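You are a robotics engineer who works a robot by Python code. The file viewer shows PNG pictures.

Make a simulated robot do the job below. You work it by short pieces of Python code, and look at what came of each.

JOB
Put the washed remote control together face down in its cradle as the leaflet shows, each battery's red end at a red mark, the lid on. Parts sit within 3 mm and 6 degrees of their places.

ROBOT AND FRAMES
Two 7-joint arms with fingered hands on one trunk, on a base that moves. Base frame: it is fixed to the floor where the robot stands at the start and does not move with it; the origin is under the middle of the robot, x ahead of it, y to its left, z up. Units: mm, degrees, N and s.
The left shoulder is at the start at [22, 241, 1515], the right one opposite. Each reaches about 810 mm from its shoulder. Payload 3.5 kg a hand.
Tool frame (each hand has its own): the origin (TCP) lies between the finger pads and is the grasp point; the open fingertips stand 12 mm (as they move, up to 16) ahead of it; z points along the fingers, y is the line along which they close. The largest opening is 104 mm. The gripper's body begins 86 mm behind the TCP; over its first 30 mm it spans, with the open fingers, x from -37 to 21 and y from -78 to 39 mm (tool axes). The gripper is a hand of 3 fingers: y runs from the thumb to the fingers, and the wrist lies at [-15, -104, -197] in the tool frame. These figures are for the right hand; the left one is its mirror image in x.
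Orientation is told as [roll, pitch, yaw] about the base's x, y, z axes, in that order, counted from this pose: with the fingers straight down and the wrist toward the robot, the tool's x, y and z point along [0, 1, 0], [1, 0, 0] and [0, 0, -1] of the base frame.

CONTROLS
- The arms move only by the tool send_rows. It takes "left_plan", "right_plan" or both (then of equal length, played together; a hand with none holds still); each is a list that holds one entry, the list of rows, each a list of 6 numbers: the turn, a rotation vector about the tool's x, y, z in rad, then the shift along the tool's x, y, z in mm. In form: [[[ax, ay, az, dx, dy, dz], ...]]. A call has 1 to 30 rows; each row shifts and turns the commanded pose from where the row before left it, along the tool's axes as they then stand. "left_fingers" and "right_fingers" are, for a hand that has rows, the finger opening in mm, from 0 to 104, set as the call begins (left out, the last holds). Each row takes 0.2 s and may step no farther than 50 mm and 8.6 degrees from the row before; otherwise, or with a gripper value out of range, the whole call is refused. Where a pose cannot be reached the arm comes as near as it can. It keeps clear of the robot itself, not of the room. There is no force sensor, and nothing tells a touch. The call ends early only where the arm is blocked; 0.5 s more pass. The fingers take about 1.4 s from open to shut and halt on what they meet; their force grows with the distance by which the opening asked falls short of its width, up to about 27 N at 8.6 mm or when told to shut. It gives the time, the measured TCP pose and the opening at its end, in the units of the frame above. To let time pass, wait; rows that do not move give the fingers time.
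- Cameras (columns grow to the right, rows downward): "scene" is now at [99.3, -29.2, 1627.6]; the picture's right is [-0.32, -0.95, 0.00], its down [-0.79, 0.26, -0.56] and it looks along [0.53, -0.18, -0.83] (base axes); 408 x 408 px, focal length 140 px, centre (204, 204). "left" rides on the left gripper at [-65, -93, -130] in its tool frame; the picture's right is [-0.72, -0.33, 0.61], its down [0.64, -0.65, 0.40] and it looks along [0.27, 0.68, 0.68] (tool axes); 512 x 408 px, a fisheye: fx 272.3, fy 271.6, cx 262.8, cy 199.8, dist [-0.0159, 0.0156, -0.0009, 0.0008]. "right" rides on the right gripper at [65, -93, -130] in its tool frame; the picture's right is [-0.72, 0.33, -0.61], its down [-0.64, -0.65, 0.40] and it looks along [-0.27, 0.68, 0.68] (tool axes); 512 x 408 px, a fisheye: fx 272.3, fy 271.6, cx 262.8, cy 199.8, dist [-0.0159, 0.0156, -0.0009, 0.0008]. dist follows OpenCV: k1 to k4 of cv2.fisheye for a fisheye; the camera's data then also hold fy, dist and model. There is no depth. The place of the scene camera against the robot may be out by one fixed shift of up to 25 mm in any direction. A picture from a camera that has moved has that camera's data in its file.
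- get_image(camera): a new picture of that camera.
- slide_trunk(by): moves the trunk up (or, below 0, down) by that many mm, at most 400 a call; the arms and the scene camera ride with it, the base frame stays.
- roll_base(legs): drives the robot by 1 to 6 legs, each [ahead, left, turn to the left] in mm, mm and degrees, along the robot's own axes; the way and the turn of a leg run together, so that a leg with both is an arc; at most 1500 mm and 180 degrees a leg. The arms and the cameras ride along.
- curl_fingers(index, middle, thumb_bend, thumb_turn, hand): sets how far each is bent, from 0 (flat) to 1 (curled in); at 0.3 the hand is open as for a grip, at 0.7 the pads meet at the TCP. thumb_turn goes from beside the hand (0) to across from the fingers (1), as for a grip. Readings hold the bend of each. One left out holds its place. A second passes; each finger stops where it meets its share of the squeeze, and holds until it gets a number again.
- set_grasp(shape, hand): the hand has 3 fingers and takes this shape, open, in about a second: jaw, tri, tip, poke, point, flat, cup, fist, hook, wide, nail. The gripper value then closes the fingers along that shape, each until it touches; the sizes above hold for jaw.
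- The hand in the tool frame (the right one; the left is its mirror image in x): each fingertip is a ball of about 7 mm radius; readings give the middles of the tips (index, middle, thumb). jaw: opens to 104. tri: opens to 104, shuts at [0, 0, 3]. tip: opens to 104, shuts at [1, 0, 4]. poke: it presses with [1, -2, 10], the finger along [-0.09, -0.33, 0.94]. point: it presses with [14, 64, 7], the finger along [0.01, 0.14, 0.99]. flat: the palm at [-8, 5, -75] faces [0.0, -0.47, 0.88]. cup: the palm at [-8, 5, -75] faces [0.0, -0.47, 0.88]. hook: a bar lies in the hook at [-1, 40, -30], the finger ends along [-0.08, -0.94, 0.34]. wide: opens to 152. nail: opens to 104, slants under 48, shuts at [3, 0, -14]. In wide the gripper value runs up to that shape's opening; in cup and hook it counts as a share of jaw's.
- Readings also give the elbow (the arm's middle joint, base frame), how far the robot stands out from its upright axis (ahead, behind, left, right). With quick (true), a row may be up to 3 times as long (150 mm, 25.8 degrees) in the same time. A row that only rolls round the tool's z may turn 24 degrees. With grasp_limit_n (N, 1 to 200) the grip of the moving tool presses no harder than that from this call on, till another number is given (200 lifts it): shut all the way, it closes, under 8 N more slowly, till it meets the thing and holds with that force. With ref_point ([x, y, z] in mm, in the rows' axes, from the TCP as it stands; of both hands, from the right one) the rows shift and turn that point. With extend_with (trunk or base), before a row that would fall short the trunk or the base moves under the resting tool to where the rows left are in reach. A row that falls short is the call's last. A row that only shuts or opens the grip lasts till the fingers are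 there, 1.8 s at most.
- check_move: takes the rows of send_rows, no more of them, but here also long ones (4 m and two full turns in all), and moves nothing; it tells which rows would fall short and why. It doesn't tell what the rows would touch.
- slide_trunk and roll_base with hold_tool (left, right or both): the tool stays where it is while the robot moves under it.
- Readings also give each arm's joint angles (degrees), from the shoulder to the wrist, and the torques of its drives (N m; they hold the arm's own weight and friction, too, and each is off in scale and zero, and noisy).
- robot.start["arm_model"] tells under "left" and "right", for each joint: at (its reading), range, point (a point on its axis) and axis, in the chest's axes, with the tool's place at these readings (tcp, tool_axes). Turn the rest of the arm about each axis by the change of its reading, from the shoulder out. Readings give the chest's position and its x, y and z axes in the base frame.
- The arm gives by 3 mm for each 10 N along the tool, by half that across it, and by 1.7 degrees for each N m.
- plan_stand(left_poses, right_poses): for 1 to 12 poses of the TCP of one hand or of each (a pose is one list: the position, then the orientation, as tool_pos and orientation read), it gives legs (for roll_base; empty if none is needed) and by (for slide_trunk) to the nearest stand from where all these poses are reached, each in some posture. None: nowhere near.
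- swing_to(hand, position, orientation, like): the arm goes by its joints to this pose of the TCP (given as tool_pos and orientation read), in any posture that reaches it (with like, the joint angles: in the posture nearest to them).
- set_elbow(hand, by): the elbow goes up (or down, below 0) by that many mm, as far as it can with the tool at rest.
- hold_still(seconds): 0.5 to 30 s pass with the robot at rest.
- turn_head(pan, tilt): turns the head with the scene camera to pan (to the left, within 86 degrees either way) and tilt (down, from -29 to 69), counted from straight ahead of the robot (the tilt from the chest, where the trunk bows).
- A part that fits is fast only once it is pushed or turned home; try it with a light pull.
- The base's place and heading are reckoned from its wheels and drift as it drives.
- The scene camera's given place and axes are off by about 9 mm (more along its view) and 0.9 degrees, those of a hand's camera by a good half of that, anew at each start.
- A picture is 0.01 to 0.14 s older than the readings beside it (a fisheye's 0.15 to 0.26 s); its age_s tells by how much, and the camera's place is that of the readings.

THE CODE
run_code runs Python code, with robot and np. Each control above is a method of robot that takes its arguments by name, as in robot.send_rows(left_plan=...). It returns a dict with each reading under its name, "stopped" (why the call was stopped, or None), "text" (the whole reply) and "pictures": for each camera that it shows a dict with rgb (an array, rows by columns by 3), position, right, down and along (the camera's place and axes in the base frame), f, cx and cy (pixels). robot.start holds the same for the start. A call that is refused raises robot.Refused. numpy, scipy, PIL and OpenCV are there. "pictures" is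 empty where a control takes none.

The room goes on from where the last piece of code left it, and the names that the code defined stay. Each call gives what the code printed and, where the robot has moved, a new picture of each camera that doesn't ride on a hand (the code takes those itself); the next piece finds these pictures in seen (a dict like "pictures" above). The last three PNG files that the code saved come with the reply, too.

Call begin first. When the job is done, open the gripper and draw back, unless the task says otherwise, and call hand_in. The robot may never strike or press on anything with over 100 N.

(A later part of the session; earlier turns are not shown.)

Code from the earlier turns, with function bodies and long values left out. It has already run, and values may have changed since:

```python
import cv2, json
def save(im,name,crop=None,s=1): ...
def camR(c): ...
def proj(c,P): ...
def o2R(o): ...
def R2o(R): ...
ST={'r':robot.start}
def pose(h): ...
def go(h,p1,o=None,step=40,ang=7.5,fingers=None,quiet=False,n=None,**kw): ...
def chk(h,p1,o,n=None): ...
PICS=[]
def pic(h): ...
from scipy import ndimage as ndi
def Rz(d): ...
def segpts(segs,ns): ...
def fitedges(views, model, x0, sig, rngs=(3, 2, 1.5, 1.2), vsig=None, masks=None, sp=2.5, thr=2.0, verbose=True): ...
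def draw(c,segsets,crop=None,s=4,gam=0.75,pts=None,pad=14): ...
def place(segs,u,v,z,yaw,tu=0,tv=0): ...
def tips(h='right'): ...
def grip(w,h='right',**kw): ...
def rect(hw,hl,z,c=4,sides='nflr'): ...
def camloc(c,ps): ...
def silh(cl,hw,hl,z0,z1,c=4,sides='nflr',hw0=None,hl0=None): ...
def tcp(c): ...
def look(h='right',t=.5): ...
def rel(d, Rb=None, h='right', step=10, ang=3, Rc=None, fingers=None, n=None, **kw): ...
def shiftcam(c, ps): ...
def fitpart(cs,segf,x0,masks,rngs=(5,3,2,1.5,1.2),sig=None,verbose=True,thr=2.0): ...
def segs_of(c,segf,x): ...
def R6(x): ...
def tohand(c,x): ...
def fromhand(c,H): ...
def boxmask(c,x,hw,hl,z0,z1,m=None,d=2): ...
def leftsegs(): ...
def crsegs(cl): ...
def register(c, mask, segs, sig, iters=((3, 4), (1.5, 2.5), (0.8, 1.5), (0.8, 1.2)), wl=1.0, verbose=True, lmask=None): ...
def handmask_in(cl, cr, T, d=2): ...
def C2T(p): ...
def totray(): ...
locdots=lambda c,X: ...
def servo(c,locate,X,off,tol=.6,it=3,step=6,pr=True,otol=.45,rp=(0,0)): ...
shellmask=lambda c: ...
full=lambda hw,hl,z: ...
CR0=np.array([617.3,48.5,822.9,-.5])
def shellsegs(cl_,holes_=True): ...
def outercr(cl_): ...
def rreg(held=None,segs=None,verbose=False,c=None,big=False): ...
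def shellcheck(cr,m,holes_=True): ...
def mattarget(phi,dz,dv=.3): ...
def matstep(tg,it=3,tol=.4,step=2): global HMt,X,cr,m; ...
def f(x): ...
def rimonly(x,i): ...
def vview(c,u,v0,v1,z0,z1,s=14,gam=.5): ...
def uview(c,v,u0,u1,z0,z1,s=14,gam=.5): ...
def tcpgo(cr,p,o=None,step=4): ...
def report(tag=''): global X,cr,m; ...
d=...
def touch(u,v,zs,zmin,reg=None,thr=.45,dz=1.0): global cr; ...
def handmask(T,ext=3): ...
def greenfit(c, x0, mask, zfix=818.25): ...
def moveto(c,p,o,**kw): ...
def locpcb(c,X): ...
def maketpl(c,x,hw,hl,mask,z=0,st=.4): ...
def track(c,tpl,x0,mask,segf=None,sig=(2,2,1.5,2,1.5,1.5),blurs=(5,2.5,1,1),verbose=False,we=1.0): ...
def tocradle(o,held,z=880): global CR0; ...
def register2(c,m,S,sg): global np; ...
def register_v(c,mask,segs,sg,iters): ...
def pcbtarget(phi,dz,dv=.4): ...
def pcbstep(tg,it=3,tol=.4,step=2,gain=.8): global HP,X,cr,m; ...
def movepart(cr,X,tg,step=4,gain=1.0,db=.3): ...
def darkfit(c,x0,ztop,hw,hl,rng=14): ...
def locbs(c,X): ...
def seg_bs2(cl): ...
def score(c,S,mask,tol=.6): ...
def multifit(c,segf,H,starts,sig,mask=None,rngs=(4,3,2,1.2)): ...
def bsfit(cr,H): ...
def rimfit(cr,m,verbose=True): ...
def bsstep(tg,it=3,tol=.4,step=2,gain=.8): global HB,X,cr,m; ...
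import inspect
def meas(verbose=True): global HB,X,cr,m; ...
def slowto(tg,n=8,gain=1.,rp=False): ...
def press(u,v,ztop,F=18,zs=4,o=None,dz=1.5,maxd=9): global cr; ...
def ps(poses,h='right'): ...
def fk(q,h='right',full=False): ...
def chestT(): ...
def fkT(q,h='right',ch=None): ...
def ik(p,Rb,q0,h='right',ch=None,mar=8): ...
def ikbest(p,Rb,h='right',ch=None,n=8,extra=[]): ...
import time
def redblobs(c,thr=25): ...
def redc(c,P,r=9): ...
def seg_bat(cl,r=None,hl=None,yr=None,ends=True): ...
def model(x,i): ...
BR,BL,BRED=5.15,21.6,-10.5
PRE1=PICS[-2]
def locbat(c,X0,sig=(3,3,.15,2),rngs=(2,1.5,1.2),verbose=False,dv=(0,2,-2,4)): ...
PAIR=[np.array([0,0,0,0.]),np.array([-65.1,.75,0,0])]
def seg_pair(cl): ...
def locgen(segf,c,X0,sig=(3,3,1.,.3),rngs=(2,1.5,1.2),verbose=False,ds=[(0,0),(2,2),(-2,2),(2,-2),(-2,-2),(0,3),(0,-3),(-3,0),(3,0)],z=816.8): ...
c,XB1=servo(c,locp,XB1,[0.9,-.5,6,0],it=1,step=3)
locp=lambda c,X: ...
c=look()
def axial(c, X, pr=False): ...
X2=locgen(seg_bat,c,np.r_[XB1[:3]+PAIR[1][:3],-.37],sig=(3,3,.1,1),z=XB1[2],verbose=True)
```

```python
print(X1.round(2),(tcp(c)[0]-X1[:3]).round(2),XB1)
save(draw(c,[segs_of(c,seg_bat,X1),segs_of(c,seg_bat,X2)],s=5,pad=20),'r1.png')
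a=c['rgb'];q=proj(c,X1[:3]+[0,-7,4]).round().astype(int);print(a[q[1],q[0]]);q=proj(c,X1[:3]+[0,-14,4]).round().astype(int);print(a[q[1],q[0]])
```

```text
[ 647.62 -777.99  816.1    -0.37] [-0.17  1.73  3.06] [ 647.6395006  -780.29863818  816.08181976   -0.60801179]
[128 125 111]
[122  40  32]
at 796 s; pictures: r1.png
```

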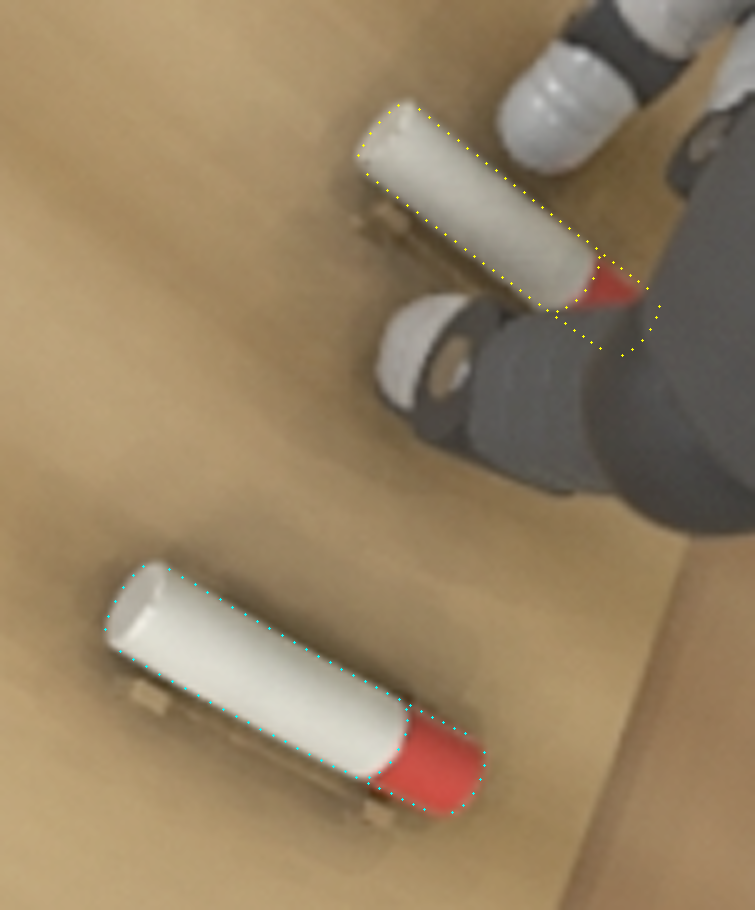

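```python
def locfar(c,X):
    X2=locgen(seg_bat,c,np.r_[X[:3]+PAIR[1][:3],-.37],sig=(3,3,.4,1),z=816.2);return np.r_[X2[:3]-PAIR[1][:3],-.37]
rel([.7,-2.4,.6],n=4);c=look();XB1=locfar(c,X1);e=tcp(c)[0]-XB1[:3];print(XB1.round(2),e.round(2),tips(),ST['r']['right_joint torques']);PRE1=c
if 2.6<e[2]<4.3 and abs(e[1])<2.5 and abs(e[0]-.7)<1.5:
    grip(0,grasp_limit_n=5);c1=look()
    rel([0,0,8],step=2);print(tips(),ST['r']['right_width']);c=look();print(tips())
    save(np.hstack([draw(q,[segs_of(PRE1,seg_bat,XB1)] if q is not c else [],crop=(180,210,300,330),s=4) for q in (PRE1,c1,c)]),'r1.png')
```

```text
[ 648.77 -778.68  817.06   -0.37] [0.8  0.07 4.88] [[  0.3  18.8   3.1]
 [ -8.7  -3.8 -46.7]
 [ -0.5 -20.6   2.3]] [6.92, 5.93, 5.39, -0.31, -0.08, 0.42, 0.2]
at 798 s; pictures: scene
```

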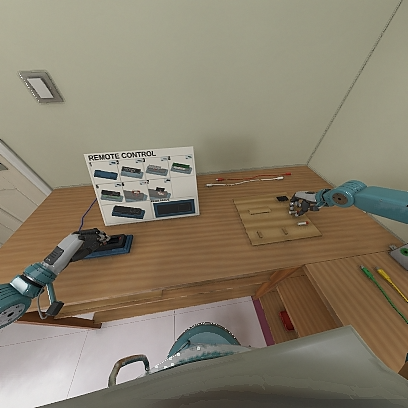

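```python
def seg_pair2(cl): return seg_bat(cl)[:2]+place(seg_bat(cl-PAIR[1][:3]),*PAIR[1])
def locfar(c,X): return locgen(seg_pair2,c,np.r_[X[:3],-.37],sig=(3,3,2,.3),z=816.4)
for k in range(4):
    c=look();XB1=locfar(c,XB1);e=tcp(c)[0]-XB1[:3];print(XB1.round(2),e.round(2),ST['r']['right_joint torques'])
    if e[2]<4.1: break
    rel([0,0,-min(e[2]-3.6,.9)],n=3)
PRE1=c
if 2.6<e[2]<4.3 and abs(e[1])<2.5 and abs(e[0]-.7)<1.5:
    grip(0,grasp_limit_n=5);c1=look()
    rel([0,0,8],step=2);print(tips(),ST['r']['right_width']);c=look();print(tips())
    save(np.hstack([draw(q,[segs_of(PRE1,seg_bat,XB1)] if q is not c else [],crop=(180,210,300,330),s=4) for q in (PRE1,c1,c)]),'r1.png')
```

```text
[ 648.69 -779.48  817.14   -0.77] [0.81 0.88 4.68] [6.9, 5.85, 5.4, -0.29, -0.08, 0.43, 0.22]
[ 647.79 -779.11  815.6    -0.7 ] [1.53 0.83 3.38] [6.48, 5.47, 4.64, -0.35, -0.07, 0.34, 0.18]
grip 0 -> 4.3 [[1.2, 6.5, 4.1], [-9.1, -3.5, -51.8], [-0.4, -13.3, 3.2]] [0.68, 0.96, 0.66, 1.0]
[[  1.2   6.5   4.1]
 [ -9.   -2.6 -57.5]
 [ -0.8 -13.2   2.8]] 3.8
[[  1.2   6.5   4.1]
 [ -9.   -2.6 -57.5]
 [ -0.8 -13.2   2.8]]
at 804 s; pictures: scene, r1.png
```

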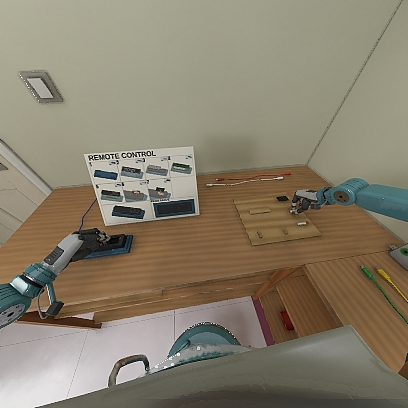

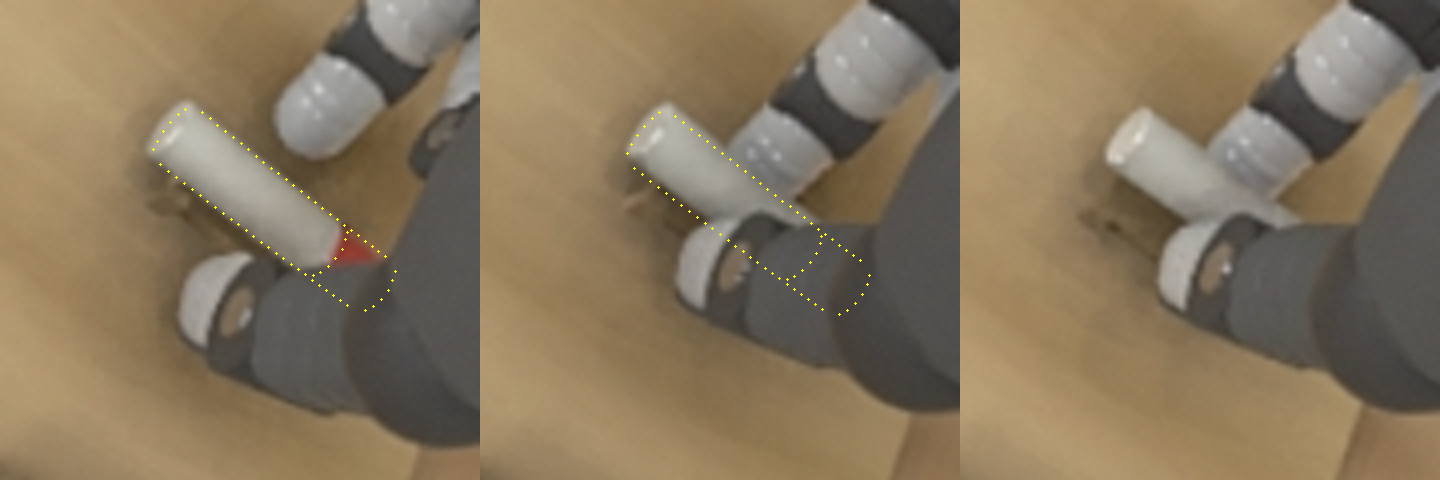

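```python
rel([0,0,40],step=6)
c=look();T_=tips();print(T_,ST['r']['right_width'])
R0=o2R([0,0,0])
HBAT=(np.array([0.2,-3.3,3.5]),R0.T@Rz(3))
def seg_bat_in(cl): S=seg_bat(cl);return S[:2]+S[8:]
XH=fitpart(c,seg_bat_in,fromhand(c,HBAT),handmask(tips(),1),rngs=(3,2,1.2),sig=[.7,2,.7,5,2,.01]);HBAT=tohand(c,XH);print(HBAT[0],XH)
save(draw(c,[segs_of(c,seg_bat,XH)],s=8,pad=20),'r0.png')
BATB=(6,23,-6,6)
cr,m=tocradle([0,0,0],(HBAT,*BATB),z=885)
print(tips(),ST['r']['right_width'])
save(draw(cr,[segs_of(cr,seg_bat,fromhand(cr,HBAT)),segs_of(cr,seg_bs2,np.array([.1,.2,5.2,0,0,0]))],s=3,pad=20),'r1.png')
```

```text
[[  1.2   6.5   4.1]
 [ -9.   -2.6 -57.5]
 [  0.2 -12.6   3.5]] 3.8
fit [ 648.27 -779.84  863.9    -0.24   -0.29    0.01] sd [0.42 0.21 0.6  1.69 1.87 0.01] n/med [(13, 0.09)]
[ 0.48367241 -2.18012911  3.0375244 ] [ 648.26706091 -779.83571425  863.89933089   -0.23822922   -0.2922393     0.01040649]
base [129.8 -47.    0.3] None
right p [613.8 -49.9 885.9] o [ 0.1  0.  -0.1] w 1.3 q [74.8, 16.4, -82.3, 107.5, 31.1, -95.0, 84.4] elb [ 472. -341. 1059.] t 813.0 stopped None
reg [0.   0.05 0.22] [1.98 1.99 0.4 ] edges 139 0.1
CR0 [616.51  44.12 822.24  -1.21]
reg [0.01 0.08 0.01] [ 0.08 -0.03  0.45] leaf 16026 0.005 edges 139 0.09
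[[  1.    7.5   5. ]
 [ -9.   -2.6 -57.5]
 [  0.3 -12.    3.1]] 1.3
at 814 s; pictures: scene, r0.png, r1.png
```

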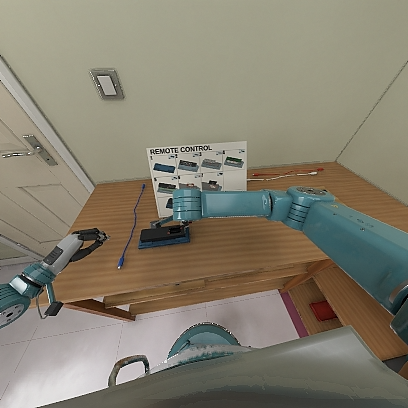

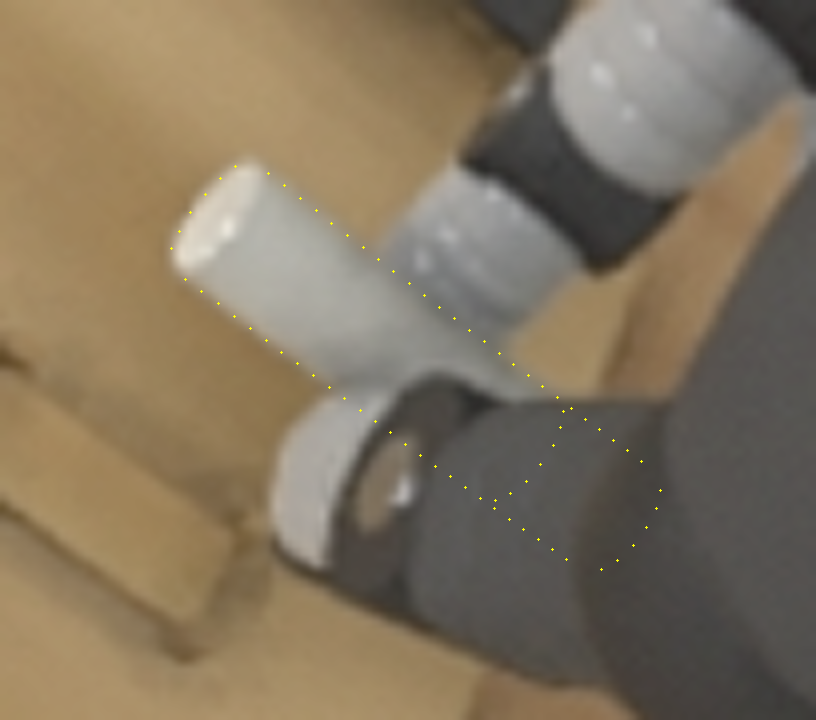

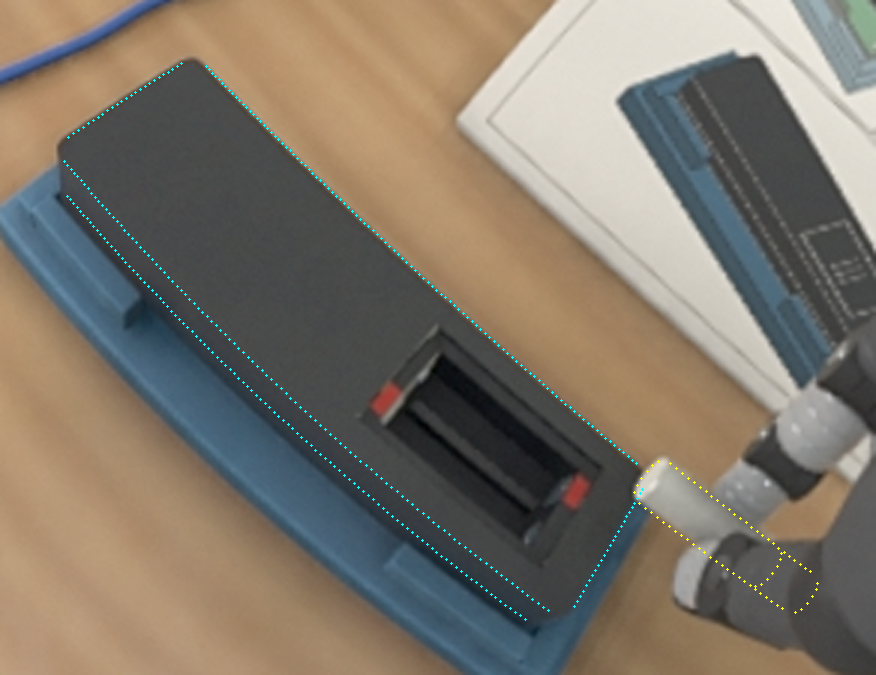

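```python
cl0=pic('left');p0,Rl0=pose('left');camrel=Rl0.T@(cl0['position']-p0),Rl0.T@camR(cl0)
def leftcam(p,o):
    Rl=o2R(o);d=dict(cl0);d['position']=np.array(p)+Rl@camrel[0];d['right'],d['down'],d['along']=(Rl@camrel[1]).T;return d
tgt=C2T([0,-45,25]);print(tgt)
for p,o in [((590,230,900),(0,-50,-35)),((610,140,890),(0,-50,-35)),((620,120,890),(0,-50,-25)),((630,115,890),(0,-50,-15)),((620,120,895),(0,-45,-25)),((610,120,885),(0,-45,-35))]:
    d=leftcam(p,o);Rl=o2R(o);print(p,o,d['position'].round(),np.linalg.norm(d['position']-tgt).round(),proj(d,tgt).round(),proj(d,C2T([0,85,20])).round(),proj(d,C2T([-24,-85,5])).round(),'wrist',(p+Rl@[15,-104,-197]).round())
    chk('left',p,o)
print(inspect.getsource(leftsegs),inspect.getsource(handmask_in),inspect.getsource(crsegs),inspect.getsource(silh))
```

```text
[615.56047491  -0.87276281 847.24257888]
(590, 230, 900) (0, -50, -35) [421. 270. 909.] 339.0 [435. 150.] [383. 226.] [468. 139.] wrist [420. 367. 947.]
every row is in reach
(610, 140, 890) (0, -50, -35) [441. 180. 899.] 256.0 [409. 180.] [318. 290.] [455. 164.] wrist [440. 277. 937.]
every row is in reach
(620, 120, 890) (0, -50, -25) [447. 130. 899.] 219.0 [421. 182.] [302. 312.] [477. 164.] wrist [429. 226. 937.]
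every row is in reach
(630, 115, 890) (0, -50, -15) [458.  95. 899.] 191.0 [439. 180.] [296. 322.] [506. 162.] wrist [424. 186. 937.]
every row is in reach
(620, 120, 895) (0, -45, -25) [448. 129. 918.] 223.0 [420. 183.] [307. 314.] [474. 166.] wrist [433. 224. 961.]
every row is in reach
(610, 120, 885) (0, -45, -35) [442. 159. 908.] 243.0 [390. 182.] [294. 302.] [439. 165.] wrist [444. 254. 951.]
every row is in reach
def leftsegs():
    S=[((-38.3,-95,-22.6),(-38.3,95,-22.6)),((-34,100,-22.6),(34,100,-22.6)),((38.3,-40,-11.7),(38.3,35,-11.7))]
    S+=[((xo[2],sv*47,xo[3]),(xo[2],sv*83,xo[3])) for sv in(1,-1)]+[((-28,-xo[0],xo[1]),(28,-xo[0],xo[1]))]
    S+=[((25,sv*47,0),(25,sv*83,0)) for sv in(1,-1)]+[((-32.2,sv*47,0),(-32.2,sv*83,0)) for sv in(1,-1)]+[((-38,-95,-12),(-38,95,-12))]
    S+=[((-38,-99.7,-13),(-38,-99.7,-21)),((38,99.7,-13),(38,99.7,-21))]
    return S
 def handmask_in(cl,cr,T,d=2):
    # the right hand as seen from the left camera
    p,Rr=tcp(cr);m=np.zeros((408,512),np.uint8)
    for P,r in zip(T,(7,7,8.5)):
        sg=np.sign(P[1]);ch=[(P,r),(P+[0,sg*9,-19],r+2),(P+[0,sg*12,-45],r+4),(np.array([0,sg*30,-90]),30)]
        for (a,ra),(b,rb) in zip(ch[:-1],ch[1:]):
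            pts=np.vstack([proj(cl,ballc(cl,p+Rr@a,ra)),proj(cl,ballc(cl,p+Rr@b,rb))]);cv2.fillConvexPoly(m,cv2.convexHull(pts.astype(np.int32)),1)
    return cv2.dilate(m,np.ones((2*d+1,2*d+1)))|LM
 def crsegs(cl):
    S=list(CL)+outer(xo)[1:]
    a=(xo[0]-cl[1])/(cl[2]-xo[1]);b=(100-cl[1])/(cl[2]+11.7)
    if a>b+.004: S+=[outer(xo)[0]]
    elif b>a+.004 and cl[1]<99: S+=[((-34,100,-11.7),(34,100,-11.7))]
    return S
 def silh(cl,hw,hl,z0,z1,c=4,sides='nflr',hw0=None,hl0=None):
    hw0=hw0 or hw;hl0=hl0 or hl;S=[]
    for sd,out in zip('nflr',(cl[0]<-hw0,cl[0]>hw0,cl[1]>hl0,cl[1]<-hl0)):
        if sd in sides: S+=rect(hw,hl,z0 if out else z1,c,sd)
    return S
at 814 s; pictures: scene
```

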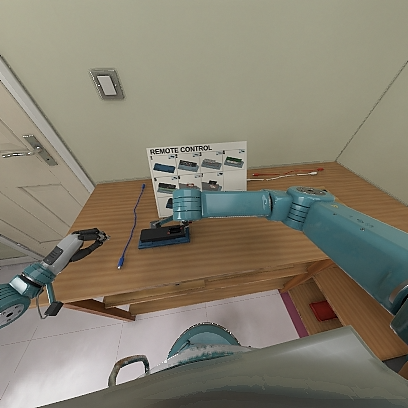

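```python
go('left',(622,128,888),(0,-50,-22),step=15)
XB=np.array([.15,.2,5.2,0,0,0])
CH={'far':np.array([7.2,-45.0]),'near':np.array([-6.9,-45.6])}
cr,m=rreg((HBAT,*BATB));p,Rr=tcp(cr)
tcpgo(cr,np.r_[CH['far'],48]-Rr@HBAT[0],step=8)
cr,m=rreg((HBAT,*BATB),verbose=True);cl=shiftcam(look('left'),CR0)
X=fromhand(cr,HBAT);print(X.round(2),tips())
save(draw(cr,[segs_of(cr,seg_bat,X),segs_of(cr,seg_bs2,XB)],s=3,pad=20),'r1.png')
save(draw(cl,[segs_of(cl,seg_bat,X),segs_of(cl,seg_bs2,XB),leftsegs()],s=4,pad=20),'l.png')
```

```text
left p [619.9 128.3 886.5] o [ -0.1 -50.  -21.9] w 0.0 q [-5.7, 21.5, -8.4, 122.5, 31.4, -16.9, -12.0] elb [159. 301. 895.] t 815.4 stopped None
reg [ 0.01  0.04 -0.02] [-0.98 -0.25 -0.25] leaf 12119 0.005 edges 131 0.08
[  9.28 -47.27  46.45   1.55   0.03   0.01] [[  1.    7.5   5. ]
 [ -9.   -2.6 -57.5]
 [ -0.1 -12.1   3.2]]
at 819 s; pictures: scene, r1.png, l.png
```

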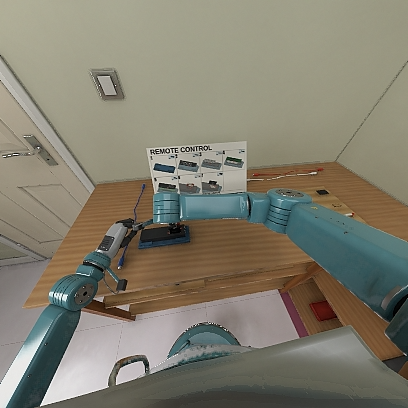

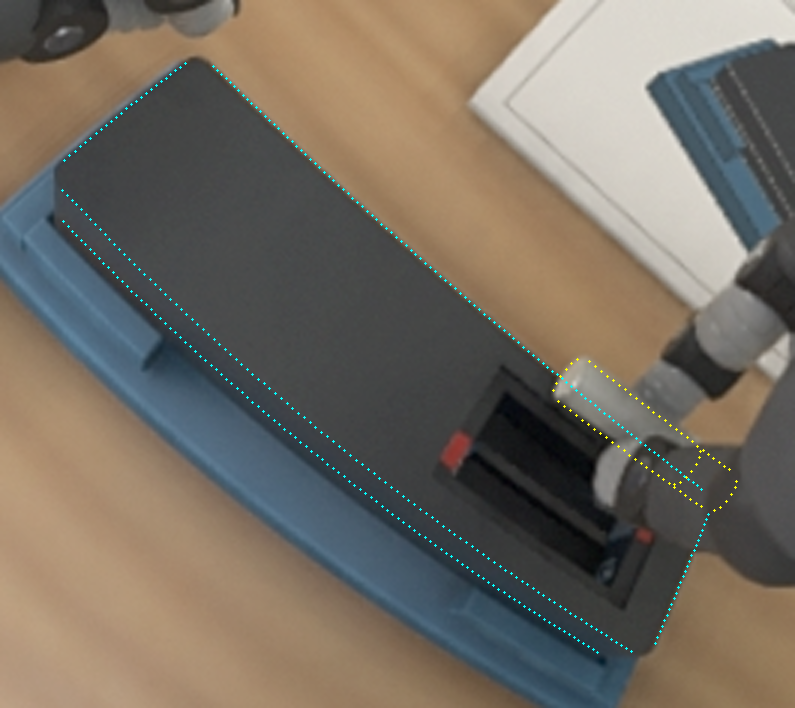

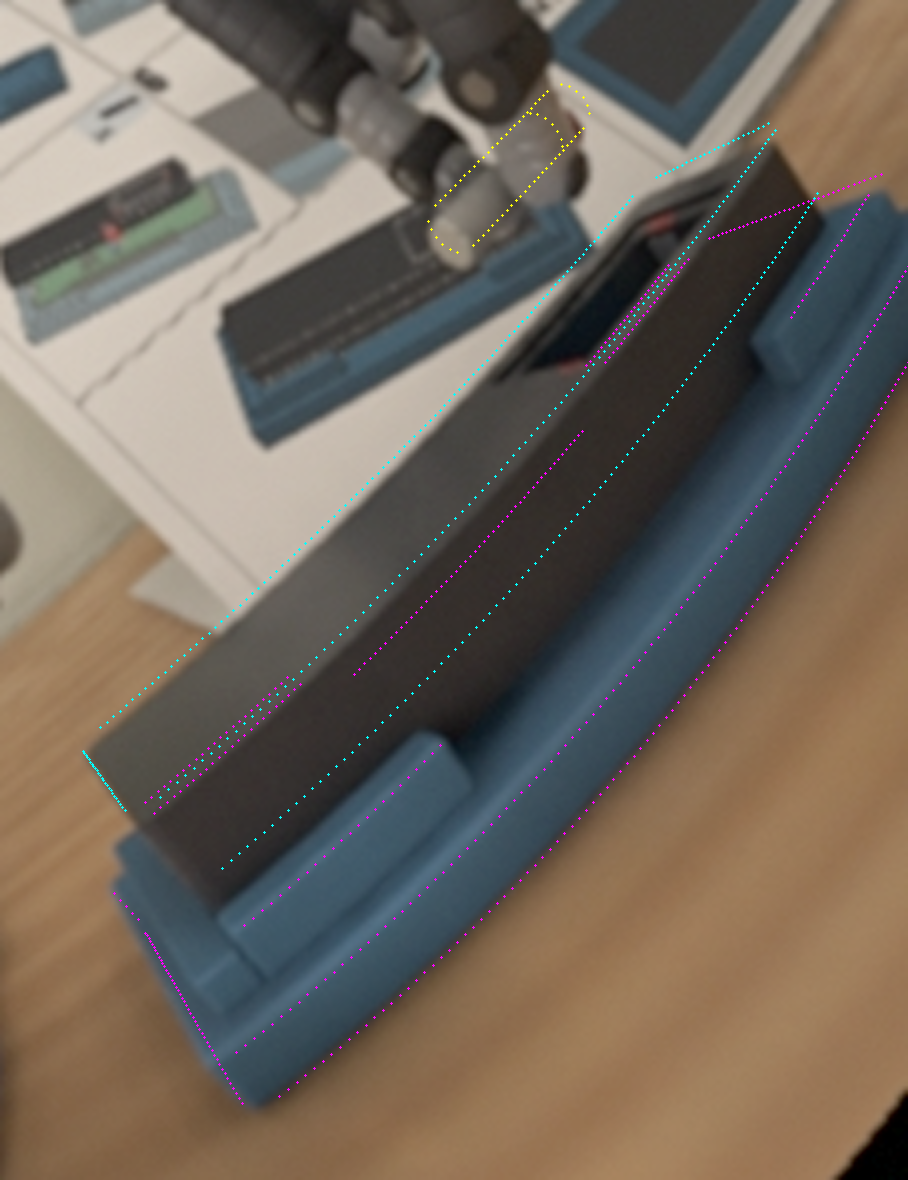

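```python
def shellsegs(c,near=True):
    cl_=camloc(c,XB);S=rect(24,84.9,14.8,5,'f')+rect(24,84.9,14.8,5,'r')+(rect(24,84.9,14.8,5,'l') if cl_[1]<95 else [])+rect(23.9,84.9,14.7,5,'n')
    return place(S,*XB)
def lsegs(c):
    S=shellsegs(c);S=[s_ for s_ in S if not (s_[0][1]>84 and s_[1][1]>84)]
    S+=[((-38.3,-95,-22.6),(-38.3,95,-22.6)),((-32.2,47,0),(-32.2,83,0)),((-25,47,0),(-25,83,0)),((-25,-47,0),(-25,-83,0)),((-24,-84.3,3),(-24,-84.3,18))]
    return S
def lreg(cr,X,c=None,verbose=False,prev=None):
    cl=shiftcam(look('left') if c is None else c,CR0);m=boxmask(cl,X,*BATB,m=handmask_in(cl,cr,tips(),d=4),d=5)
    return register(cl,m,lsegs(cl),(.002,2.5),iters=((3,4),(2,3),(1.2,2),(1,1.5)),verbose=verbose)[0]
cl=lreg(cr,X,verbose=True)
q=proj(cl,X[:3]).round().astype(int)
save(draw(cl,[segs_of(cl,seg_bat,X),lsegs(cl)],s=4,pad=20),'l.png')
save(draw(cl,[],crop=(q[0]-40,q[1]-40,q[0]+40,q[1]+40),s=11,gam=.6),'l2.png')
q=proj(cr,X[:3]).round().astype(int)
save(draw(cr,[segs_of(cr,seg_bat,X)],crop=(q[0]-50,q[1]-50,q[0]+50,q[1]+50),s=8,gam=.8),'r1.png')
```

```text
reg [-0.03  0.83  0.08] [-3.1  -0.07  5.37] leaf 12271 0.011 edges 278 0.19
at 820 s; pictures: scene, l.png, l2.png, r1.png
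```

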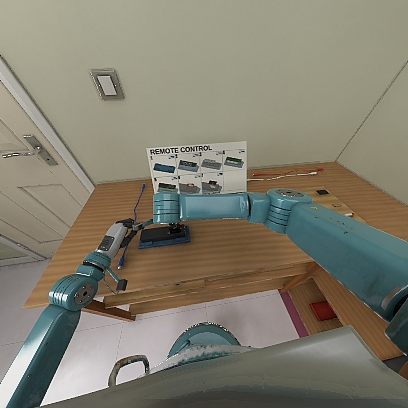

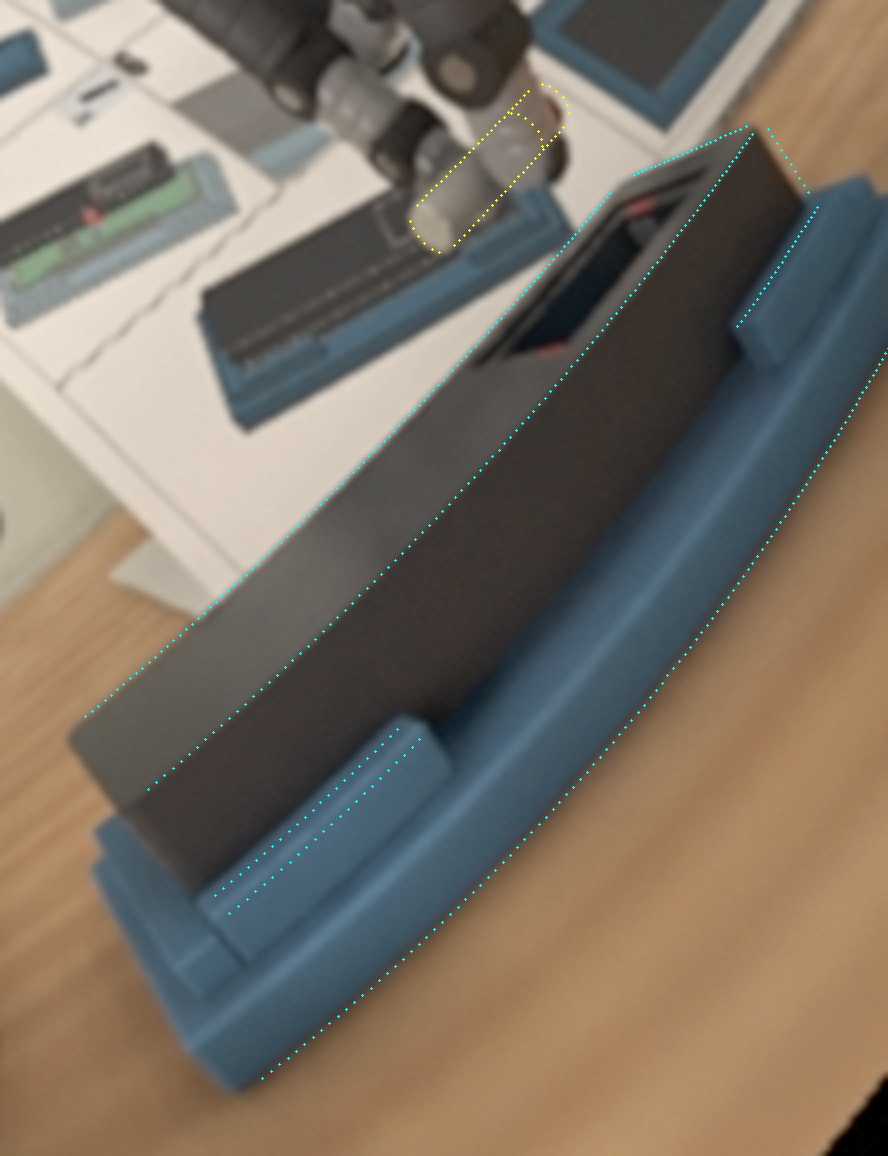

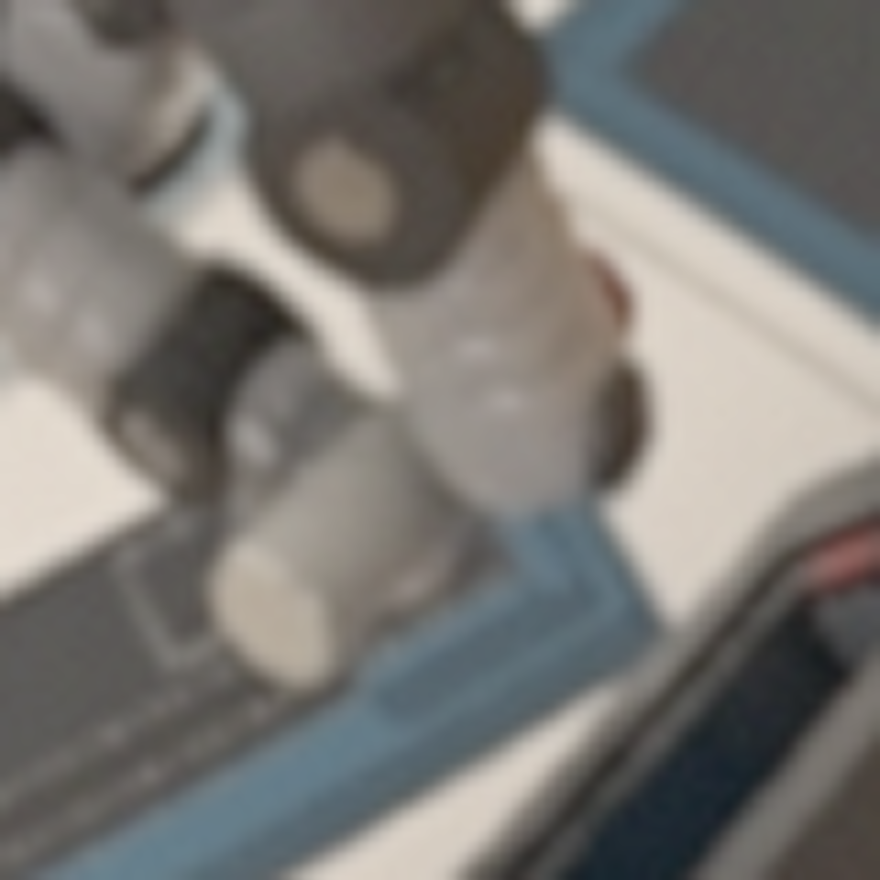

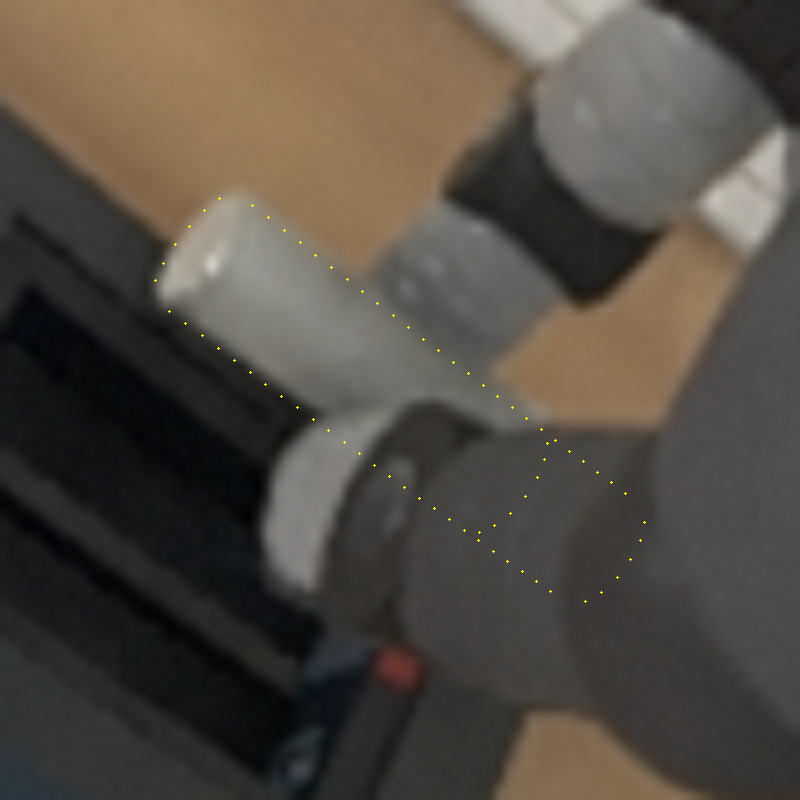

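```python
def seg_bat_h(cl,sg=1):
    # visible parts of the held battery; sg=+1: the white end faces the camera
    S=seg_bat(cl);(a0,b0),(a1,b1)=S[:2];out=[]
    for a,b in S[:2]:
        top=a[2]>0;out.append(((a[0],sg*19.5,a[2]),(a[0],sg*(-7 if top else 10),a[2])))
    return out+S[8:13]
def fitbat(c,H):
    T_=tips();mid=(T_[0]+T_[2])/2;x0=fromhand(c,H);best=[]
    for dv in (0,1.2,-1.2):
        H2=(np.array([H[0][0]+dv,mid[1],mid[2]]),H[1]);x0=fromhand(c,H2);x0[5]=0
        x=fitpart(c,seg_bat_h,x0,None,rngs=(2,1.5,1.2),sig=[.6,2,.5,4,.7,.01],verbose=False);best.append((score(c,segs_of(c,seg_bat_h,x),None),x))
    best.sort(key=lambda t:-t[0]);return best[0][1]
def shreg(c,m,verbose=False):
    # final registration on the shell itself
    S=shellsegs(c)
    for cu,cv_ in ((7.15,-70.45),(-6.92,-20.15)): S+=place(rect(4.4,2.0,0,.6),cu,cv_,18.45,0)
    x,_=fitedges([c],lambda x,i:place(S,x[0],x[1],x[2],x[3]),[0,0,0,0],[1,1,.4,.3],rngs=(2,1.5,1.2),masks=[m],thr=1.5,sp=1.5,verbose=verbose)
    return shiftcam(c,x),x
def measb(show_=False):
    global cr,m,X,HBAT
    cr,m=rreg((HBAT,*BATB));cr,xs=shreg(cr,m);X=fitbat(cr,HBAT);HBAT=tohand(cr,X)
    print('shell',xs.round(2),'bat',X[:5].round(2),'inhand',HBAT[0].round(2),'tcp',tcp(cr)[0].round(2),'tips',tips()[[0,2]].tolist(),'tq',np.round(ST['r']['right_joint torques'][:4],2))
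    if show_:
        S=shellsegs(cr)+place(rect(12.6,23,0,.5),.15,-45.3,18.3,0)
        for cu,cv_ in ((7.15,-70.45),(-6.92,-20.15)): S+=place(rect(4.4,2.0,0,.6),cu,cv_,18.45,0)
        q=proj(cr,X[:3]).round().astype(int);save(draw(cr,[segs_of(cr,seg_bat,X),S],crop=(q[0]-75,q[1]-60,q[0]+55,q[1]+65),s=8,gam=.65),'r1.png')
def batto(tg,n=6,gain=.8,yaw=0.):
    p,Rr=tcp(cr);ey=(X[3]-yaw+180)%360-180;ey=ey*gain if abs(ey)>.6 else 0
    Rb=Rz(-ey)@Rr;d=np.array(tg[:3])-Rb@HBAT[0]-p
    d=np.where(np.abs(d)>2,d-np.sign(d)*.4,d*gain)
    rel(d,Rb,Rc=Rr,n=n)
measb()
batto(np.r_[CH['far'],35],n=8);measb(True)
cl=lreg(cr,X);q=proj(cl,X[:3]).round().astype(int)
save(draw(cl,[segs_of(cl,seg_bat,X),lsegs(cl)],crop=(q[0]-50,q[1]-40,q[0]+60,q[1]+60),s=8,gam=.6),'l2.png')
```

```text
shell [-0.45  0.3   0.7  -0.  ] bat [ 10.08 -47.93  44.92   6.06  -0.01] inhand [ 0.19 -1.86  3.82] tcp [ 11.95 -48.08  48.73] tips [[1.0, 7.5, 5.0], [-0.1, -12.1, 3.2]] tq [11.81 -1.65  5.08  1.47]
shell [-0.32 -0.01  0.3   0.15] bat [  7.75 -44.3   35.41   3.52   0.01] inhand [ 0.34 -1.63  3.69] tcp [  9.35 -44.74  39.1 ] tips [[1.0, 7.5, 5.0], [-0.1, -12.1, 3.2]] tq [11.91 -1.71  4.9   1.64]
at 823 s; pictures: scene, r1.png, l2.png
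```

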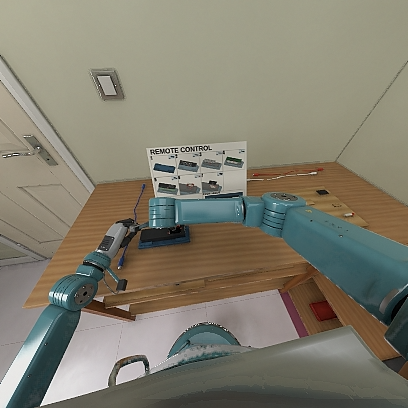

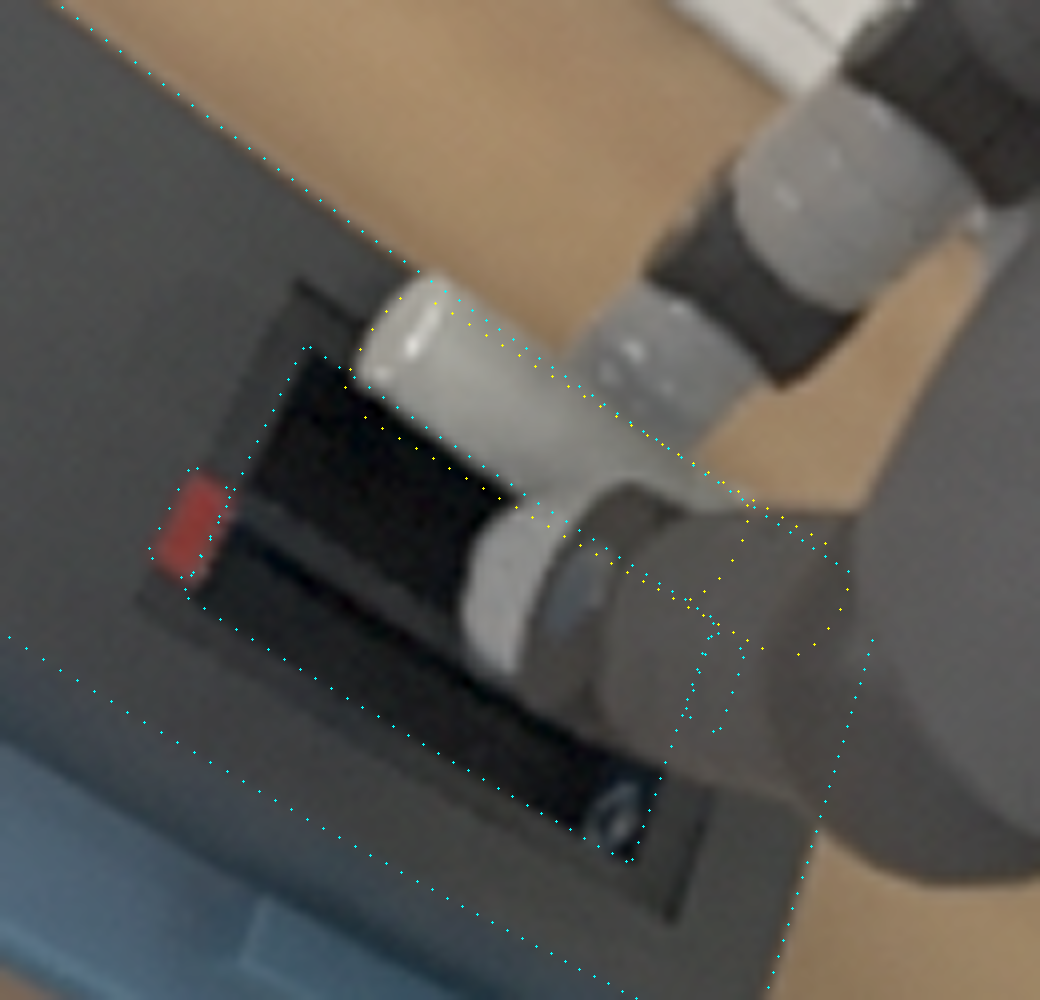

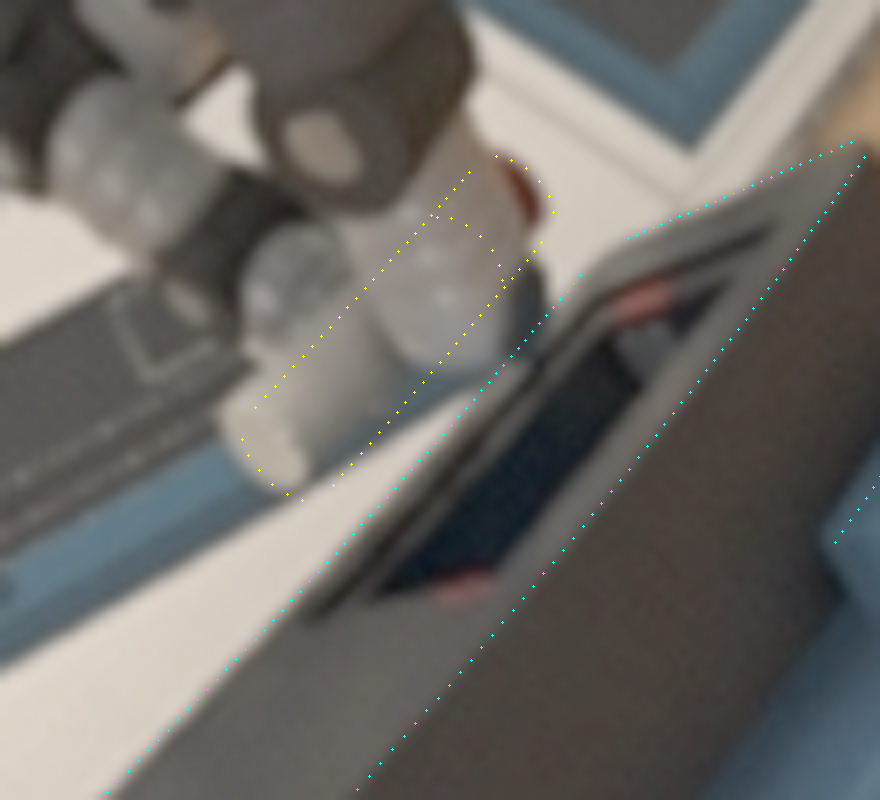

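```python
def score2(c,S,mask=None,tol=.5):
    P,T,I=segpts(S,[max(1,int(np.linalg.norm(np.subtract(b,a))/1.)) for a,b in S]);uv=proj(c,P);t=proj(c,P+T*.5)-uv;t/=np.linalg.norm(t,axis=1,keepdims=True);n=np.c_[-t[:,1],t[:,0]]
    img=(np.asarray(c['rgb']).astype(np.float32)/255)**.7*255
    f=lambda q:cv2.remap(img,q[None,:,0].astype(np.float32),q[None,:,1].astype(np.float32),cv2.INTER_CUBIC)[0]
    g=np.linalg.norm(f(uv+n*.8)-f(uv-n*.8),axis=1)
    return float(np.sqrt(g).sum())
def fitbat(c,H,verbose=False,tilt=.5):
    T_=tips();mid=(T_[0]+T_[2])/2;best=[];p,Rr=tcp(c);cand=[]
    for dv in np.arange(-2.5,2.6,.5):
        for dy in np.arange(-1.5,1.6,.5):
            for yw in np.arange(-9,9.1,1.5):
                x0=fromhand(c,(np.array([H[0][0]+dv,mid[1]+dy,mid[2]]),H[1]));x0[5]=0;x0[3]+=yw;x0[4]=0
                cand.append((score2(c,segs_of(c,seg_bat_h,x0)),x0))
    cand.sort(key=lambda t:-t[0])
    for s_,x0 in cand[:4]:
        x=fitpart(c,seg_bat_h,x0,None,rngs=(1.2,1.,1.),sig=[1,2,.3,4,tilt,.01],verbose=False);best.append((score2(c,segs_of(c,seg_bat_h,x)),x))
    best.sort(key=lambda t:-t[0])
    if verbose: print([(round(a),b.round(1).tolist()) for a,b in cand[:3]],[(round(a),b.round(2).tolist()) for a,b in best])
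    return best[0][1]
def shreg(c,m,verbose=False):
    S=shellsegs(c)+place(rect(12.6,23,0,1.5),.15,-45.3,18.3,0)
    for cu,cv_ in ((7.15,-70.45),(-6.92,-20.15)): S+=place(rect(4.4,2.0,0,.6),cu,cv_,18.45,0)
    x,_=fitedges([c],lambda x,i:place(S,x[0],x[1],x[2],x[3]),[0,0,0,0],[1,1,.3,.3],rngs=(2,1.5,1.2),masks=[m],thr=1.5,sp=1.5,verbose=verbose)
    return shiftcam(c,x),x
t0=time.time();X=fitbat(cr,HBAT,True);HBAT=tohand(cr,X);print(time.time()-t0)
measb(True)
cl=lreg(cr,X);q=proj(cl,X[:3]).round().astype(int)
save(draw(cl,[segs_of(cl,seg_bat,X),lsegs(cl)],crop=(q[0]-50,q[1]-40,q[0]+60,q[1]+60),s=8,gam=.6),'l2.png')
```

```text
[(279, [7.6, -44.3, 35.0, -5.5, 0.0, 0.0]), (278, [8.1, -44.3, 35.0, -4.0, 0.0, 0.0]), (277, [8.1, -44.3, 35.0, -2.5, 0.0, 0.0])] [(279, [7.72, -44.42, 35.01, -4.89, 0.06, -0.0]), (279, [7.59, -44.39, 35.02, -5.12, 0.05, -0.0]), (279, [8.09, -44.49, 35.04, -3.19, 0.06, -0.0]), (279, [7.58, -44.39, 35.02, -5.23, 0.04, 0.0])]
4.484799385070801
shell [-0.51 -0.16  0.62  0.09] bat [  7.73 -44.2   34.83  -5.74   0.04] inhand [ 0.26 -1.94  4.09] tcp [  9.65 -44.57  38.92] tips [[1.0, 7.5, 5.0], [-0.1, -12.1, 3.2]] tq [11.55 -1.9   4.9   1.59]
at 824 s; pictures: scene, r1.png, l2.png
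```

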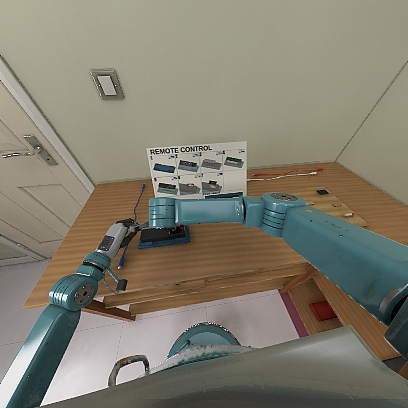

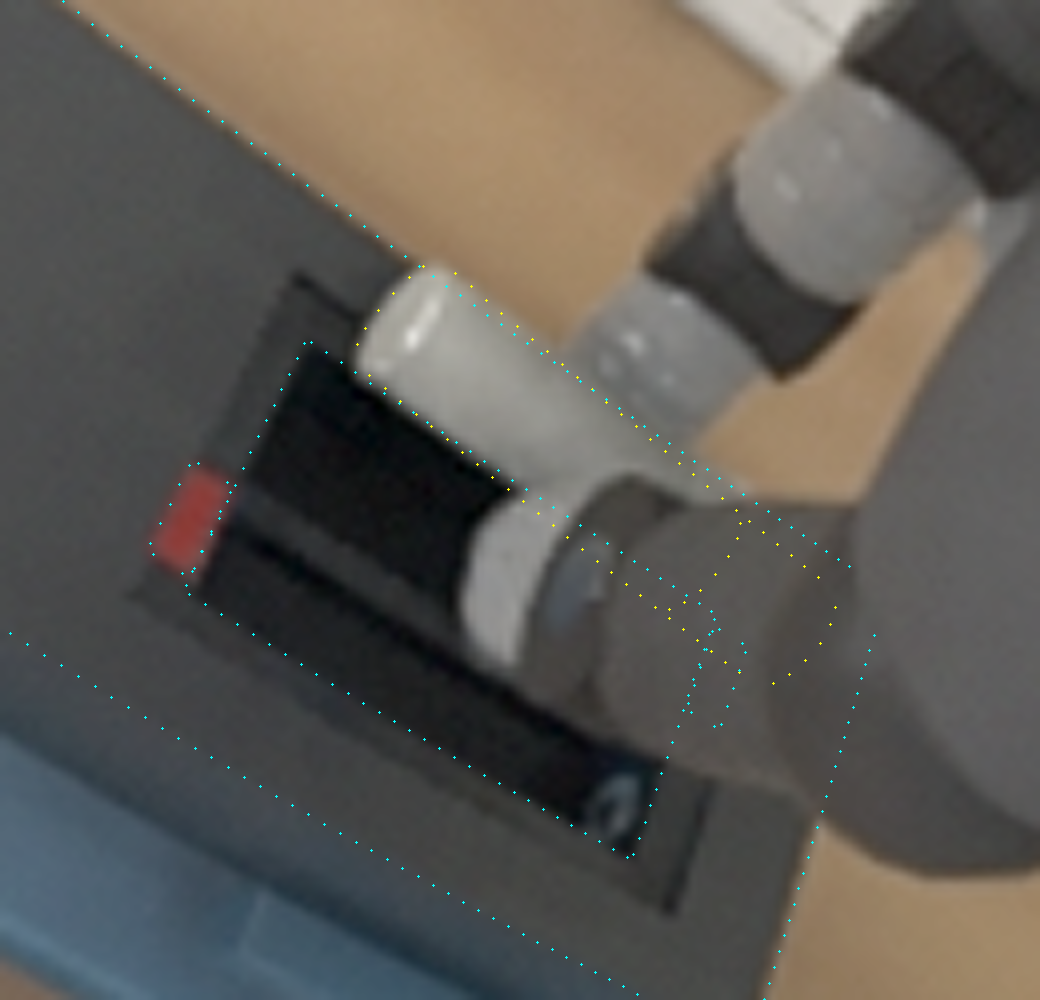

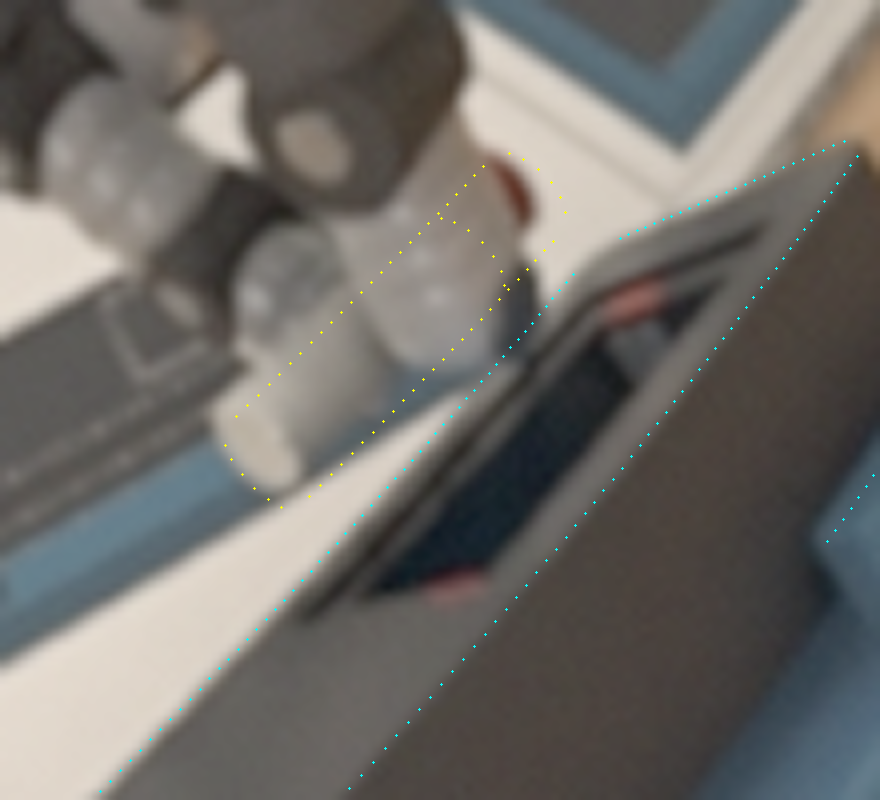

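```python
rel([0,0,6],n=3);p,Rr=pose('right');print(R2o(Rr))
rel([0,0,0],o2R([0,0,-36]),ang=4)
cA=shiftcam(look(),CR0);lA=shiftcam(look('left'),CR0);TA=tips()
mA=boxmask(cA,fromhand(cA,HBAT),*BATB,m=handmask(TA),d=3)
cA,_=rreg((HBAT,*BATB),c=PICS[-2] if False else None,big=True);XA=fromhand(cA,HBAT);lA=lreg(cA,XA)
q=proj(lA,XA[:3]).round().astype(int)
save(draw(lA,[segs_of(lA,seg_bat,XA)],crop=(q[0]-45,q[1]-45,q[0]+45,q[1]+45),s=10,gam=.6),'l2.png')
q=proj(cA,XA[:3]).round().astype(int)
save(draw(cA,[segs_of(cA,seg_bat,XA)],crop=(q[0]-50,q[1]-50,q[0]+50,q[1]+50),s=9,gam=.8),'r1.png');print(XA,TA)
```

```text
[ 0.1 -0.1 -4.6]
[  8.6246934  -42.98212725  40.93730078 -37.01451296   0.13825444  -0.11658046] [[  1.    7.5   5. ]
 [ -9.   -2.6 -57.5]
 [ -0.1 -12.1   3.2]]
at 829 s; pictures: scene, l2.png, r1.png
```

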